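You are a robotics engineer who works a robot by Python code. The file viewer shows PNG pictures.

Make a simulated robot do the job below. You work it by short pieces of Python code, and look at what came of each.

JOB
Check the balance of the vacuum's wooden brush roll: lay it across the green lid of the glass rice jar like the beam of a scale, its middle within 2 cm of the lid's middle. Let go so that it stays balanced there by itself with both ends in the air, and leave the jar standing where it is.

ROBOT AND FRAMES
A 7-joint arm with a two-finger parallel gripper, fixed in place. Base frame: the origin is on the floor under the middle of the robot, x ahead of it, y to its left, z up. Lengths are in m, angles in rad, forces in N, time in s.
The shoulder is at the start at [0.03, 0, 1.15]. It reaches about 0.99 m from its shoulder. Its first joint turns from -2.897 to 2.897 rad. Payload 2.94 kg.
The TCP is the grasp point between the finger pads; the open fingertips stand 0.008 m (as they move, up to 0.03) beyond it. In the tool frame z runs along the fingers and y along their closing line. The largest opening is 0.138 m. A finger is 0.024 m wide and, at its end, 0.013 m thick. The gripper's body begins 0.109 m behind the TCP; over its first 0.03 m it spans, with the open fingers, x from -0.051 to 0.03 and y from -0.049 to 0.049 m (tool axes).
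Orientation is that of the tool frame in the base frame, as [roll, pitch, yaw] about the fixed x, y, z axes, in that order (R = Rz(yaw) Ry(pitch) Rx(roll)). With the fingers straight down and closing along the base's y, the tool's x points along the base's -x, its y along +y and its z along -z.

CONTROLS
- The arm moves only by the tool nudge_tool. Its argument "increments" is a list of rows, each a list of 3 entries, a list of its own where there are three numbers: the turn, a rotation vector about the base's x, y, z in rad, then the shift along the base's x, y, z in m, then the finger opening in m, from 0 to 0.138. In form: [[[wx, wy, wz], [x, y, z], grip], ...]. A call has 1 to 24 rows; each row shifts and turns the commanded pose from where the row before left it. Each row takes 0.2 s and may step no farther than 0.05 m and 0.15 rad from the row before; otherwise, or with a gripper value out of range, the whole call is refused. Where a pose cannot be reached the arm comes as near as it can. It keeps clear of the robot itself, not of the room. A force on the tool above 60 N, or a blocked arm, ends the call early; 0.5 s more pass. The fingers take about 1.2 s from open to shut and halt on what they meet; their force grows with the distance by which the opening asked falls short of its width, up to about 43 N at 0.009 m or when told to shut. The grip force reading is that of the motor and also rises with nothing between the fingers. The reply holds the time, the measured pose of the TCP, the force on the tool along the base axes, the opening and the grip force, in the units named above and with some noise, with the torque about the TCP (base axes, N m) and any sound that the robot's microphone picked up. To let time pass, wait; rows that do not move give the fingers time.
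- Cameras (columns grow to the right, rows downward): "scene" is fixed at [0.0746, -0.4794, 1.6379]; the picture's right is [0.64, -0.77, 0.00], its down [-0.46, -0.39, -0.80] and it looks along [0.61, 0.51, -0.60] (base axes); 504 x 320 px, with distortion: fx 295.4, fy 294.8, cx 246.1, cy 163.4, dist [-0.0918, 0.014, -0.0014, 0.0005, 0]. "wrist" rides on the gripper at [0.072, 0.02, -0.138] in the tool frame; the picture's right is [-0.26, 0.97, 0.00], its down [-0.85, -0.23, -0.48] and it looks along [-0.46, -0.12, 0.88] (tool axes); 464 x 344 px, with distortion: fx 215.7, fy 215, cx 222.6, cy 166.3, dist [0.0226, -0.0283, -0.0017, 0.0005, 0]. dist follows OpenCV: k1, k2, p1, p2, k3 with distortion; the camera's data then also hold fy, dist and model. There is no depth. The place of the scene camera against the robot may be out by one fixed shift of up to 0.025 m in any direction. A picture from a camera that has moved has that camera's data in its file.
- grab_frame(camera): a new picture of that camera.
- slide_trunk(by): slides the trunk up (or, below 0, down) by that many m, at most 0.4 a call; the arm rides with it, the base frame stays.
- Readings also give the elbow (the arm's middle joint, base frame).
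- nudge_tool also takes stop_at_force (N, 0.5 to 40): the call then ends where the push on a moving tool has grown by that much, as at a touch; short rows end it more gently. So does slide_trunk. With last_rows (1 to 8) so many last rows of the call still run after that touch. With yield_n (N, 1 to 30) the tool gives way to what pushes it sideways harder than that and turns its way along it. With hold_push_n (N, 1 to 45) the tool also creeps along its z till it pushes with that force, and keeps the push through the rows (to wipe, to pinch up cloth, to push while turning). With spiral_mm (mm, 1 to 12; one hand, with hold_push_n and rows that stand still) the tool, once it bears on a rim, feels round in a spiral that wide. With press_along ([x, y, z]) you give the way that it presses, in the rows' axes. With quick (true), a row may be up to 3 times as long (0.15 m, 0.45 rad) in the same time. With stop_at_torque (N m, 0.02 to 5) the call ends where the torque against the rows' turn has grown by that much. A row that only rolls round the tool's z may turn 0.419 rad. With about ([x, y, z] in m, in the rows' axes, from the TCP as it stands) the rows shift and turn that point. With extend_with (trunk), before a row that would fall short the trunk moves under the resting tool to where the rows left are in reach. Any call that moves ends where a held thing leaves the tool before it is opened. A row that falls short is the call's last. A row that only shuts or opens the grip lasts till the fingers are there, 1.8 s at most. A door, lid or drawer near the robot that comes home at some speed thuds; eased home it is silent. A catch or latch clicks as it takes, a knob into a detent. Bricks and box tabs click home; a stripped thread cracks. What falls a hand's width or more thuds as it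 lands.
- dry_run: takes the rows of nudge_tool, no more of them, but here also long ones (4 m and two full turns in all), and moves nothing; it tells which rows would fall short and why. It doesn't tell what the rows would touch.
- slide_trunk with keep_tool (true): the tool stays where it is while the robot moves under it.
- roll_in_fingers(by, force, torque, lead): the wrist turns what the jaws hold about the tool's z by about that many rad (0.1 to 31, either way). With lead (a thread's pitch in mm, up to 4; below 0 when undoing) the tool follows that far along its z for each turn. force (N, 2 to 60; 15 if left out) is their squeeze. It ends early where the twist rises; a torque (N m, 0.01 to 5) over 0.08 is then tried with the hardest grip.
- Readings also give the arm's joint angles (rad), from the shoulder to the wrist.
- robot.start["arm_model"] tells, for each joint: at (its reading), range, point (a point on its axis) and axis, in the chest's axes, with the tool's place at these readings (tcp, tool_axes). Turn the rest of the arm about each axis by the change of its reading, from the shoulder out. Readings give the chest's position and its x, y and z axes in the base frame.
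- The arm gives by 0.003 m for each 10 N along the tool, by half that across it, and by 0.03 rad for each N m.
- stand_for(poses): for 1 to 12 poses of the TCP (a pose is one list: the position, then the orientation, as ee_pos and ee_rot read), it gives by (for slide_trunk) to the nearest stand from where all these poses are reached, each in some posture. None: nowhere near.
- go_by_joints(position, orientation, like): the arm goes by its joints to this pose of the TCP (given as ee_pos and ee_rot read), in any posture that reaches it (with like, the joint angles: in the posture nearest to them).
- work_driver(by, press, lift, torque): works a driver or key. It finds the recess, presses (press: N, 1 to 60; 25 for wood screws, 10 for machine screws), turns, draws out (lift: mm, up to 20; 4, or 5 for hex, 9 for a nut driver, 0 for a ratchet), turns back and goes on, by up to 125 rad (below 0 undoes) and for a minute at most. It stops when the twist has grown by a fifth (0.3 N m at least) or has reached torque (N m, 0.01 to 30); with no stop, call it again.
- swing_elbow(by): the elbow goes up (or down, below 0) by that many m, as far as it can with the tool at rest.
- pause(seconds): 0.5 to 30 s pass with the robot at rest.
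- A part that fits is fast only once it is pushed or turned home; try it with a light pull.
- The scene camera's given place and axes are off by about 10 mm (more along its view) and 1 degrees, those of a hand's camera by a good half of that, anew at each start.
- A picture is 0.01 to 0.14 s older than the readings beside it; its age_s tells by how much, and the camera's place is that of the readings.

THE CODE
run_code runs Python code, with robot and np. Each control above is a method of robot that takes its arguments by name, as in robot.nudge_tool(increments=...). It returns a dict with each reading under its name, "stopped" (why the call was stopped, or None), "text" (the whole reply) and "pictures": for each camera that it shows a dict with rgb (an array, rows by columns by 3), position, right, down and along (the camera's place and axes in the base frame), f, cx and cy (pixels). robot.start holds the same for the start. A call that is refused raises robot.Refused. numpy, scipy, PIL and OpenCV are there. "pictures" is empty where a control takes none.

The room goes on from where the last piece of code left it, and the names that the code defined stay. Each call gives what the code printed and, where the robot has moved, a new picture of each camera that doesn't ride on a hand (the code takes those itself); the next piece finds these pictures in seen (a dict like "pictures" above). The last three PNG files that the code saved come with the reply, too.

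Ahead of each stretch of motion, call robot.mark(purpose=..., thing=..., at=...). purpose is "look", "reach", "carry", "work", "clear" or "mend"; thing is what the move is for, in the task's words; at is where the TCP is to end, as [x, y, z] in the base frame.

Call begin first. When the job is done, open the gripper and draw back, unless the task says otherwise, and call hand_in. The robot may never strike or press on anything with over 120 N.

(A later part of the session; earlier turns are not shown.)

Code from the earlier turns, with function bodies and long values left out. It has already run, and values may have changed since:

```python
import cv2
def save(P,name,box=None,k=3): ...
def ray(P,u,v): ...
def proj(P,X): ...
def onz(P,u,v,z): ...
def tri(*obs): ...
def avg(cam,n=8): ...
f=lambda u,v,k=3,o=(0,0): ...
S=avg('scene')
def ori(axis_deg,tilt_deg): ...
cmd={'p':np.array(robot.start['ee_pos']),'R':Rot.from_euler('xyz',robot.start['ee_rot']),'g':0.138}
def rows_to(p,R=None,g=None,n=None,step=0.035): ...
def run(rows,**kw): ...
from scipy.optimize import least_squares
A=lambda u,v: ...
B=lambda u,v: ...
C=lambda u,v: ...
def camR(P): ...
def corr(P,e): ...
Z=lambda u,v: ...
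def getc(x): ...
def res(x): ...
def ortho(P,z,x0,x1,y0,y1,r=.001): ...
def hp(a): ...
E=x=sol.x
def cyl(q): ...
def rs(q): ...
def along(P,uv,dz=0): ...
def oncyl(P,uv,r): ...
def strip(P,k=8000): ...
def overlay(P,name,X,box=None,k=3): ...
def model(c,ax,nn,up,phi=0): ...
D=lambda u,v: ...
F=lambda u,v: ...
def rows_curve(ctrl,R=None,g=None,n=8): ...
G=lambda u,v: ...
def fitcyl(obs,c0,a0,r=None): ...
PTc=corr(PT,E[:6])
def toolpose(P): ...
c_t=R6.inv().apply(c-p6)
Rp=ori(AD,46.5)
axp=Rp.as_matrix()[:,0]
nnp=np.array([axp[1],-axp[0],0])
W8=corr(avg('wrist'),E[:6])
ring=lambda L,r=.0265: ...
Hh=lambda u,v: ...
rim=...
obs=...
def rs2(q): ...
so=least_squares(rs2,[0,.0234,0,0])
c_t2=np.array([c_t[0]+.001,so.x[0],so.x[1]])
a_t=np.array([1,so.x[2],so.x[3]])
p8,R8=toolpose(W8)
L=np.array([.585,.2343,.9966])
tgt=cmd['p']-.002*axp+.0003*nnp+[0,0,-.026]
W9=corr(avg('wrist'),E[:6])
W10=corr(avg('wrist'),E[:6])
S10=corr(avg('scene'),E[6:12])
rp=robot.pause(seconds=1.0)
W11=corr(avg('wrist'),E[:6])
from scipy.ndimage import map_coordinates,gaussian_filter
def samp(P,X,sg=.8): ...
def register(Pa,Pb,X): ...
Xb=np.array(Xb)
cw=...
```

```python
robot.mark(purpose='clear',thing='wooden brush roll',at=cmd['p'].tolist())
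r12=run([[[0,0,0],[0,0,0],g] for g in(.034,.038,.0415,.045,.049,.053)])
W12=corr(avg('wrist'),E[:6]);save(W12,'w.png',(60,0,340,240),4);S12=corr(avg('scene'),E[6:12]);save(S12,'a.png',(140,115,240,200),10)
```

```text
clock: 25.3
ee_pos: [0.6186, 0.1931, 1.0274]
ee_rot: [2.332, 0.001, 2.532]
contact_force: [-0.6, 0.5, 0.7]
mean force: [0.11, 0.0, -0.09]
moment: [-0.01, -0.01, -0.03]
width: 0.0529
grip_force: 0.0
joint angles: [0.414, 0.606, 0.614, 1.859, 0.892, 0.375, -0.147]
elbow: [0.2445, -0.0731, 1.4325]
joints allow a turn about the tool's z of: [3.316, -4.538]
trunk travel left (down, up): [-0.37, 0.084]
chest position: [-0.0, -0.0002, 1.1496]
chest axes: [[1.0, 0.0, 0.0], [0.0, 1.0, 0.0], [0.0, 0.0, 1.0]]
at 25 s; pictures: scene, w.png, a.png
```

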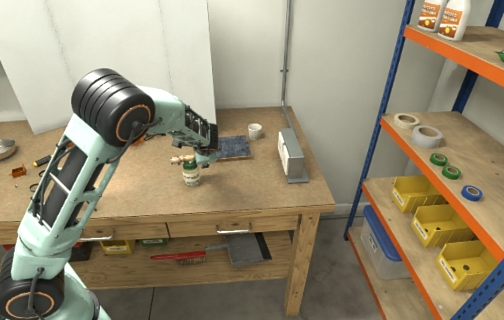

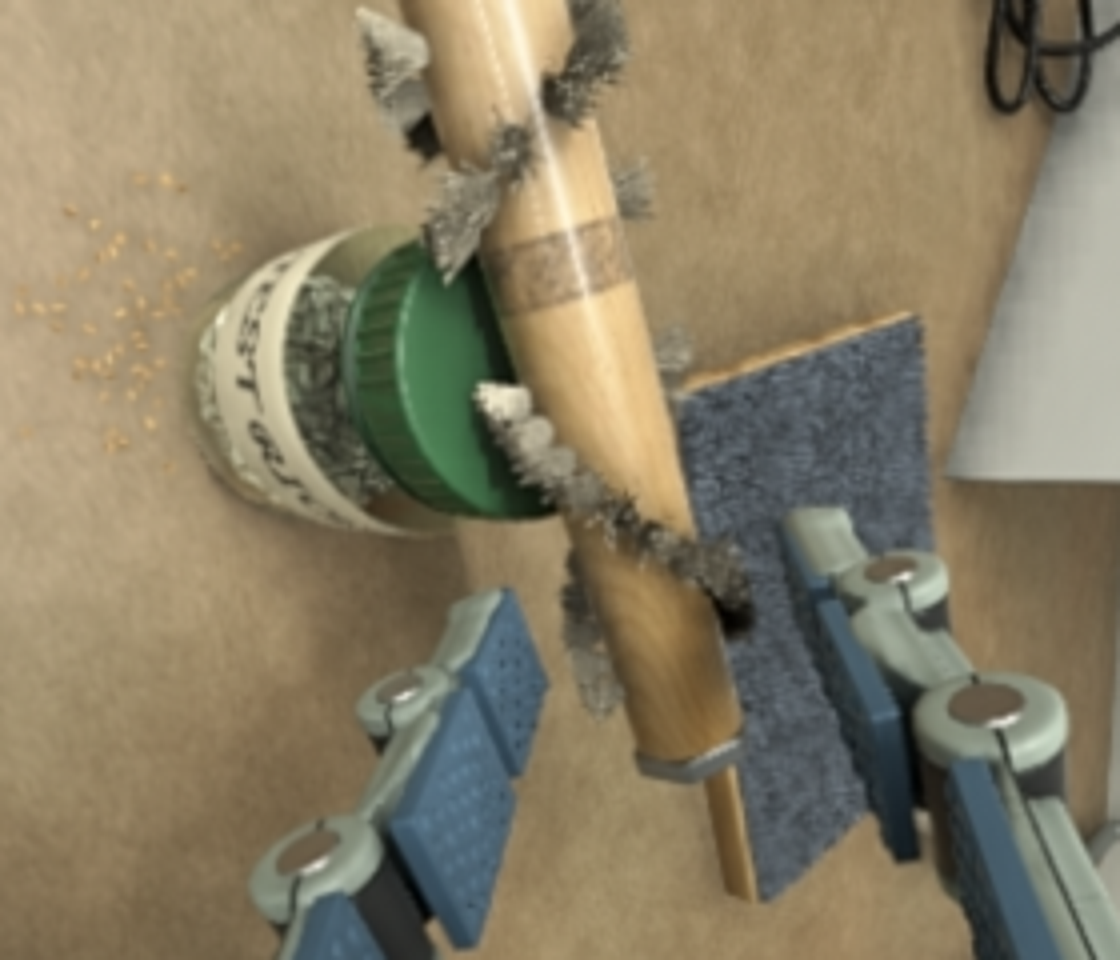

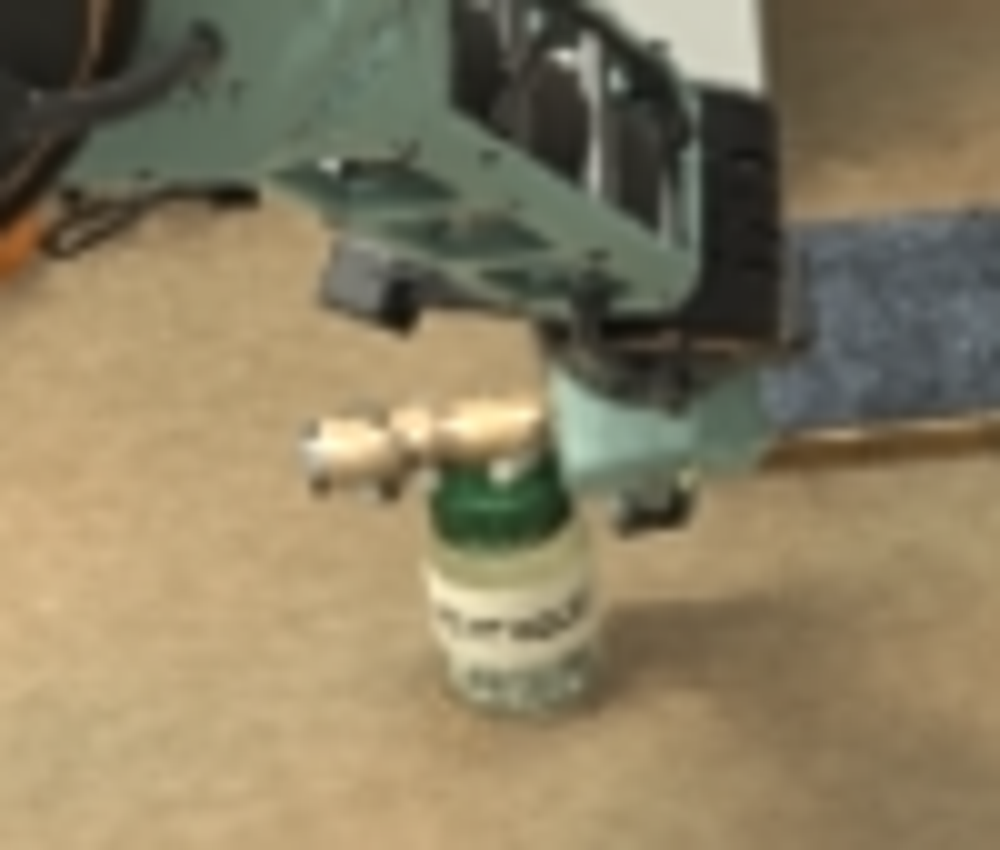

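```python
zp=Rp.as_matrix()[:,2];end=cmd['p']-zp*.10+[0,0,.07]
robot.mark(purpose='clear',thing='wooden brush roll',at=end.tolist())
rw=[[[0,0,0],(-zp*k).tolist(),g] for k,g in((.003,.058),(.006,.063),(.010,.068))]
sv=dict(cmd);cmd['p']=cmd['p']-zp*.019;cmd['g']=.068
rw+=rows_curve([cmd['p']-zp*.06,end],g=.11,n=7);cmd.update(sv)
print(robot.dry_run(increments=rw)['text'])
r13=run(rw);W13=corr(avg('wrist'),E[:6])
print(robot.pause(seconds=3)['text'])
W14=corr(avg('wrist'),E[:6]);S14=corr(avg('scene'),E[6:12])
overlay(W14,'w.png',ring(L),(40,0,260,200),5);overlay(S14,'a.png',ring(L),(140,115,240,200),10)
print('change in 3 s',np.abs(cv2.GaussianBlur(W14['rgb']-W13['rgb'],(0,0),1))[0:170,60:200].max())
```

```text
every row is in reach
clock: 27.7
ee_pos: [0.5783, 0.1333, 1.1657]
ee_rot: [2.328, 0.003, 2.531]
contact_force: [0.0, -0.5, -0.5]
moment: [0.01, -0.03, 0.01]
width: 0.1098
grip_force: 0.1
joint angles: [0.553, 0.253, 0.565, 1.861, 0.822, 0.747, 0.044]
elbow: [0.1401, -0.048, 1.4894]
joints allow a turn about the tool's z of: [2.967, -4.538]
trunk travel left (down, up): [-0.37, 0.084]
chest position: [-0.0, -0.0002, 1.1496]
chest axes: [[1.0, 0.0, 0.0], [0.0, 1.0, 0.0], [0.0, 0.0, 1.0]]
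clock: 30.7
ee_pos: [0.5784, 0.1335, 1.1653]
ee_rot: [2.326, 0.005, 2.531]
contact_force: [-0.2, 0.1, -0.8]
mean force: [-0.01, -0.05, 0.08]
moment: [-0.01, -0.01, -0.04]
width: 0.1098
grip_force: 0.0
joint angles: [0.553, 0.255, 0.567, 1.861, 0.824, 0.747, 0.04]
elbow: [0.1394, -0.0476, 1.4903]
trunk travel left (down, up): [-0.37, 0.084]
chest position: [-0.0, -0.0002, 1.1496]
chest axes: [[1.0, 0.0, 0.0], [0.0, 1.0, 0.0], [0.0, 0.0, 1.0]]
change in 3 s 50.39699244618833
at 31 s; pictures: scene, w.png, a.png
```

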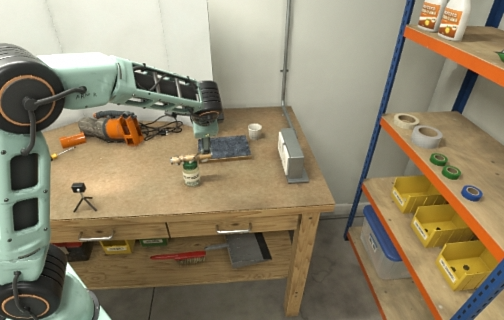

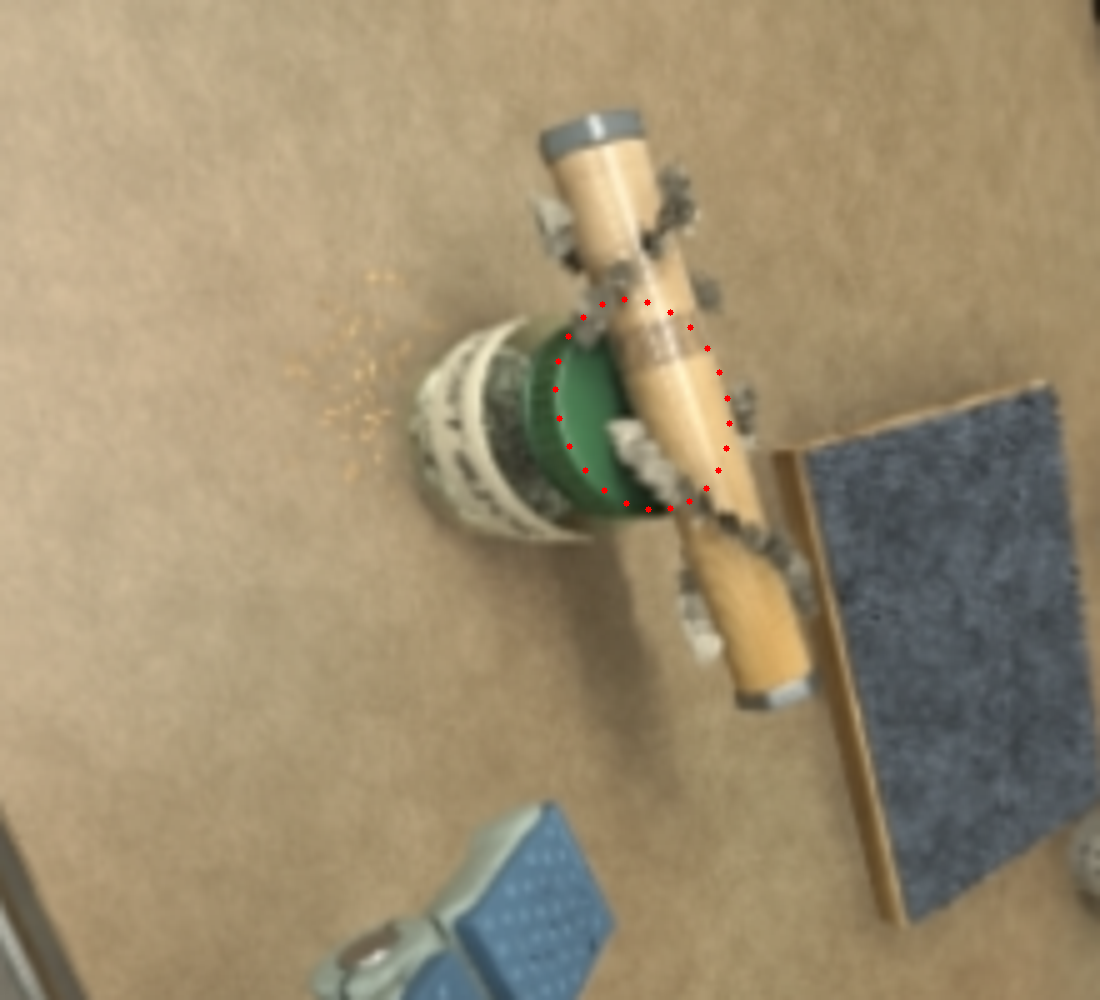

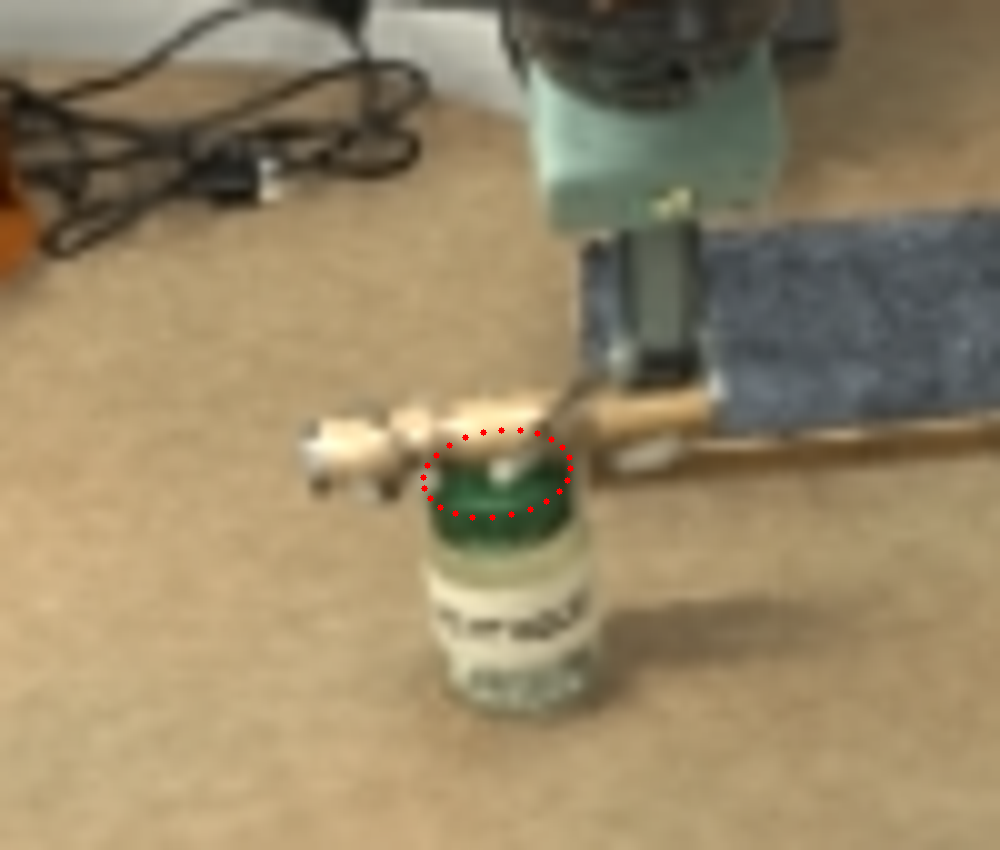

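```python
K=lambda u,v:f(u,v,5,(40,0))
e1=onz(W14,*K(590,124),L[2]+.014);e2=onz(W14,*K(777,700),L[2]+.014)
X=np.array([onz(W14,*K(*p),L[2]) for p in[(568,342),(558,370),(557,400),(563,432),(577,463),(598,491),(625,509),(650,515),(672,513)]])
q=least_squares(lambda q:np.hypot(*(X[:,:2]-q).T)-.0261,L[:2]).x
print('length',np.linalg.norm(e1-e2),'middle',(e1+e2)/2,'lid',q,'offset',np.linalg.norm(((e1+e2)/2)[:2]-q))
def shift(a,b,bx):
    g=lambda P:np.asarray(P['rgb'],'float32').mean(2)[bx[1]:bx[3],bx[0]:bx[2]]
    return cv2.findTransformECC(g(a),g(b),np.eye(2,3,dtype='float32'),cv2.MOTION_TRANSLATION)[1][:,2].round(2)
print('scene roll end px',shift(S12,S14,(166,152,182,168)),'jar vs start',shift(S,S14,(178,171,202,189)))
print('wrist roll',shift(W13,W14,(140,15,185,60)),'wrist jar',shift(W13,W14,(115,60,150,110)))
save(S14,'s.png')
```

```text
length 0.14833746592824257 middle [0.5947331  0.22832812 1.0106    ] lid [0.5855565  0.23266905] offset 0.010151534464895707
scene roll end px [0.47 0.06] jar vs start [-0.16 -0.53]
wrist roll [-0.14  0.31] wrist jar [-0.02  0.1 ]
at 31 s; pictures: s.png
```

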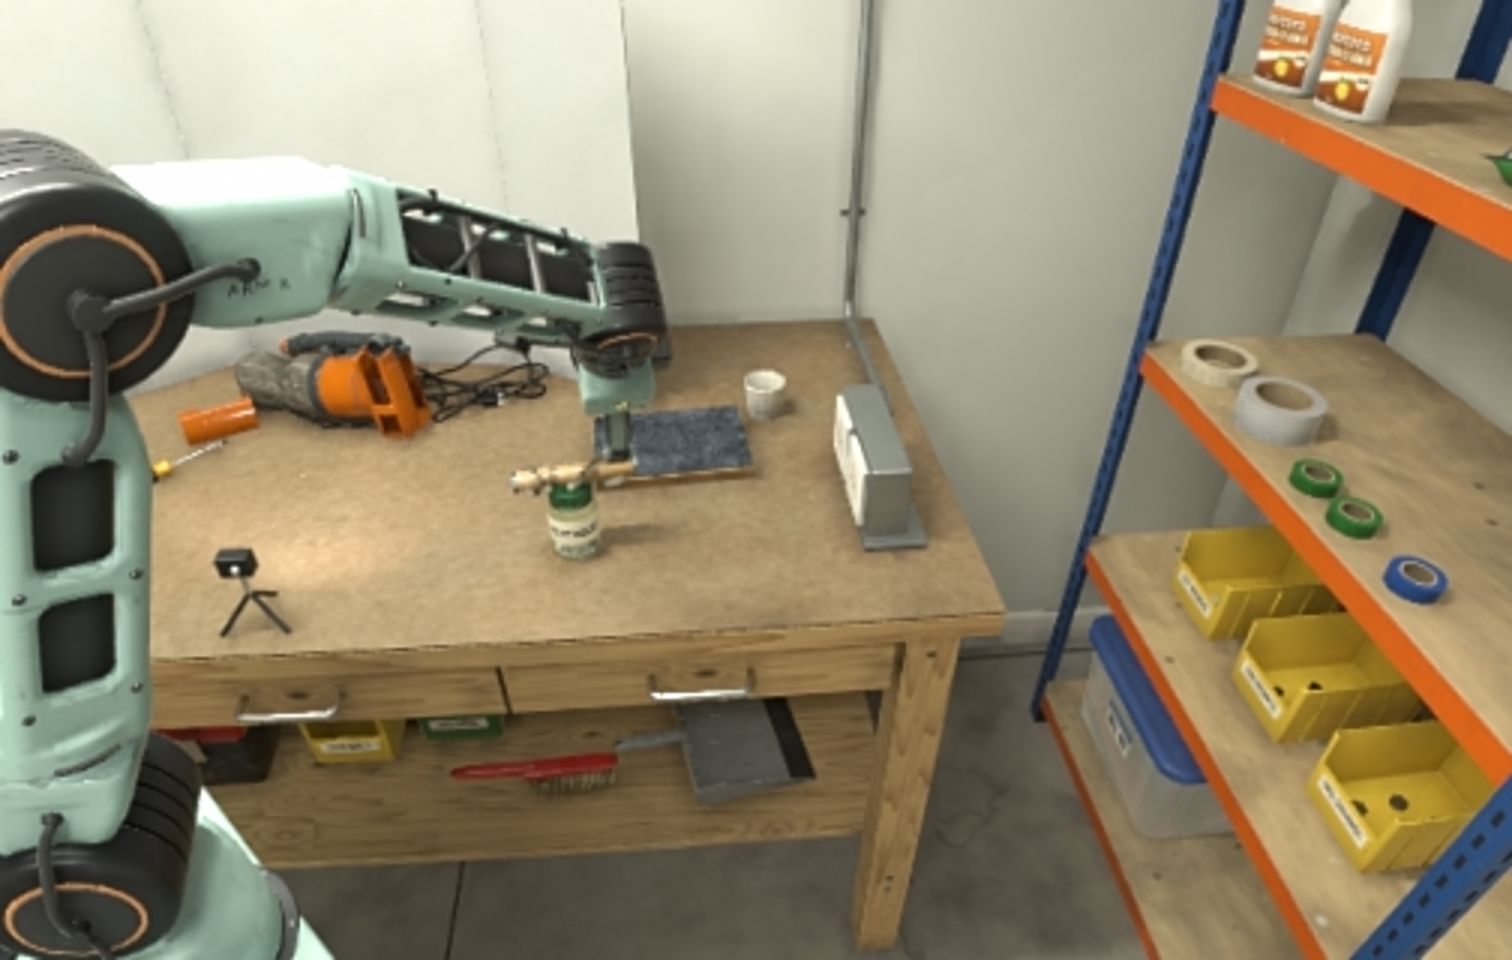

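```python
for t in(2,4):
    robot.pause(seconds=t);Wn=corr(avg('wrist'),E[:6]);Sn=corr(avg('scene'),E[6:12])
    print('wrist roll',shift(W14,Wn,(140,15,185,60)),shift(W14,Wn,(172,105,202,146)),'jar',shift(W14,Wn,(115,60,150,110)),'scene roll',shift(S14,Sn,(166,152,182,168)))
save(Wn,'w.png',(40,0,260,200),5)
```

```text
wrist roll [0.01 0.  ] [0.02 0.03] jar [-0.01 -0.02] scene roll [ 0.   -0.01]
wrist roll [-0.05 -0.01] [-0.04 -0.09] jar [-0.03 -0.  ] scene roll [ 0. -0.]
at 37 s; pictures: scene, w.png
```

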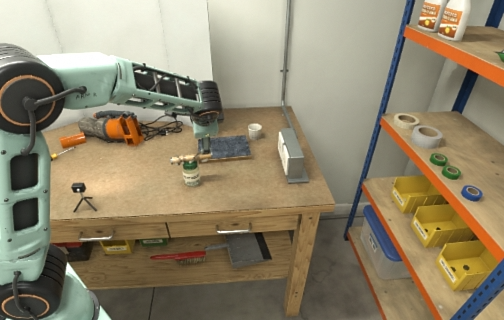

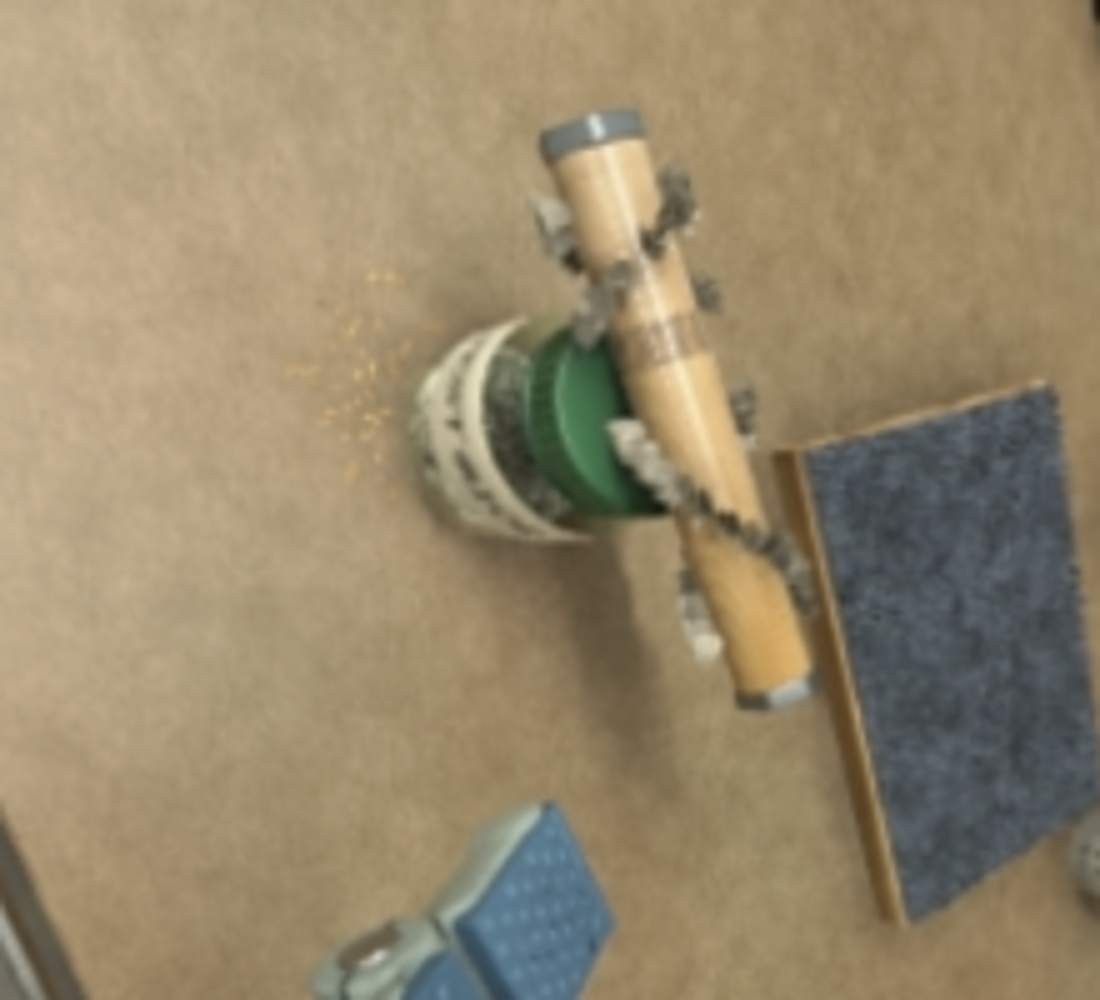

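Request:
hand_in()

```text
Handed in.
```

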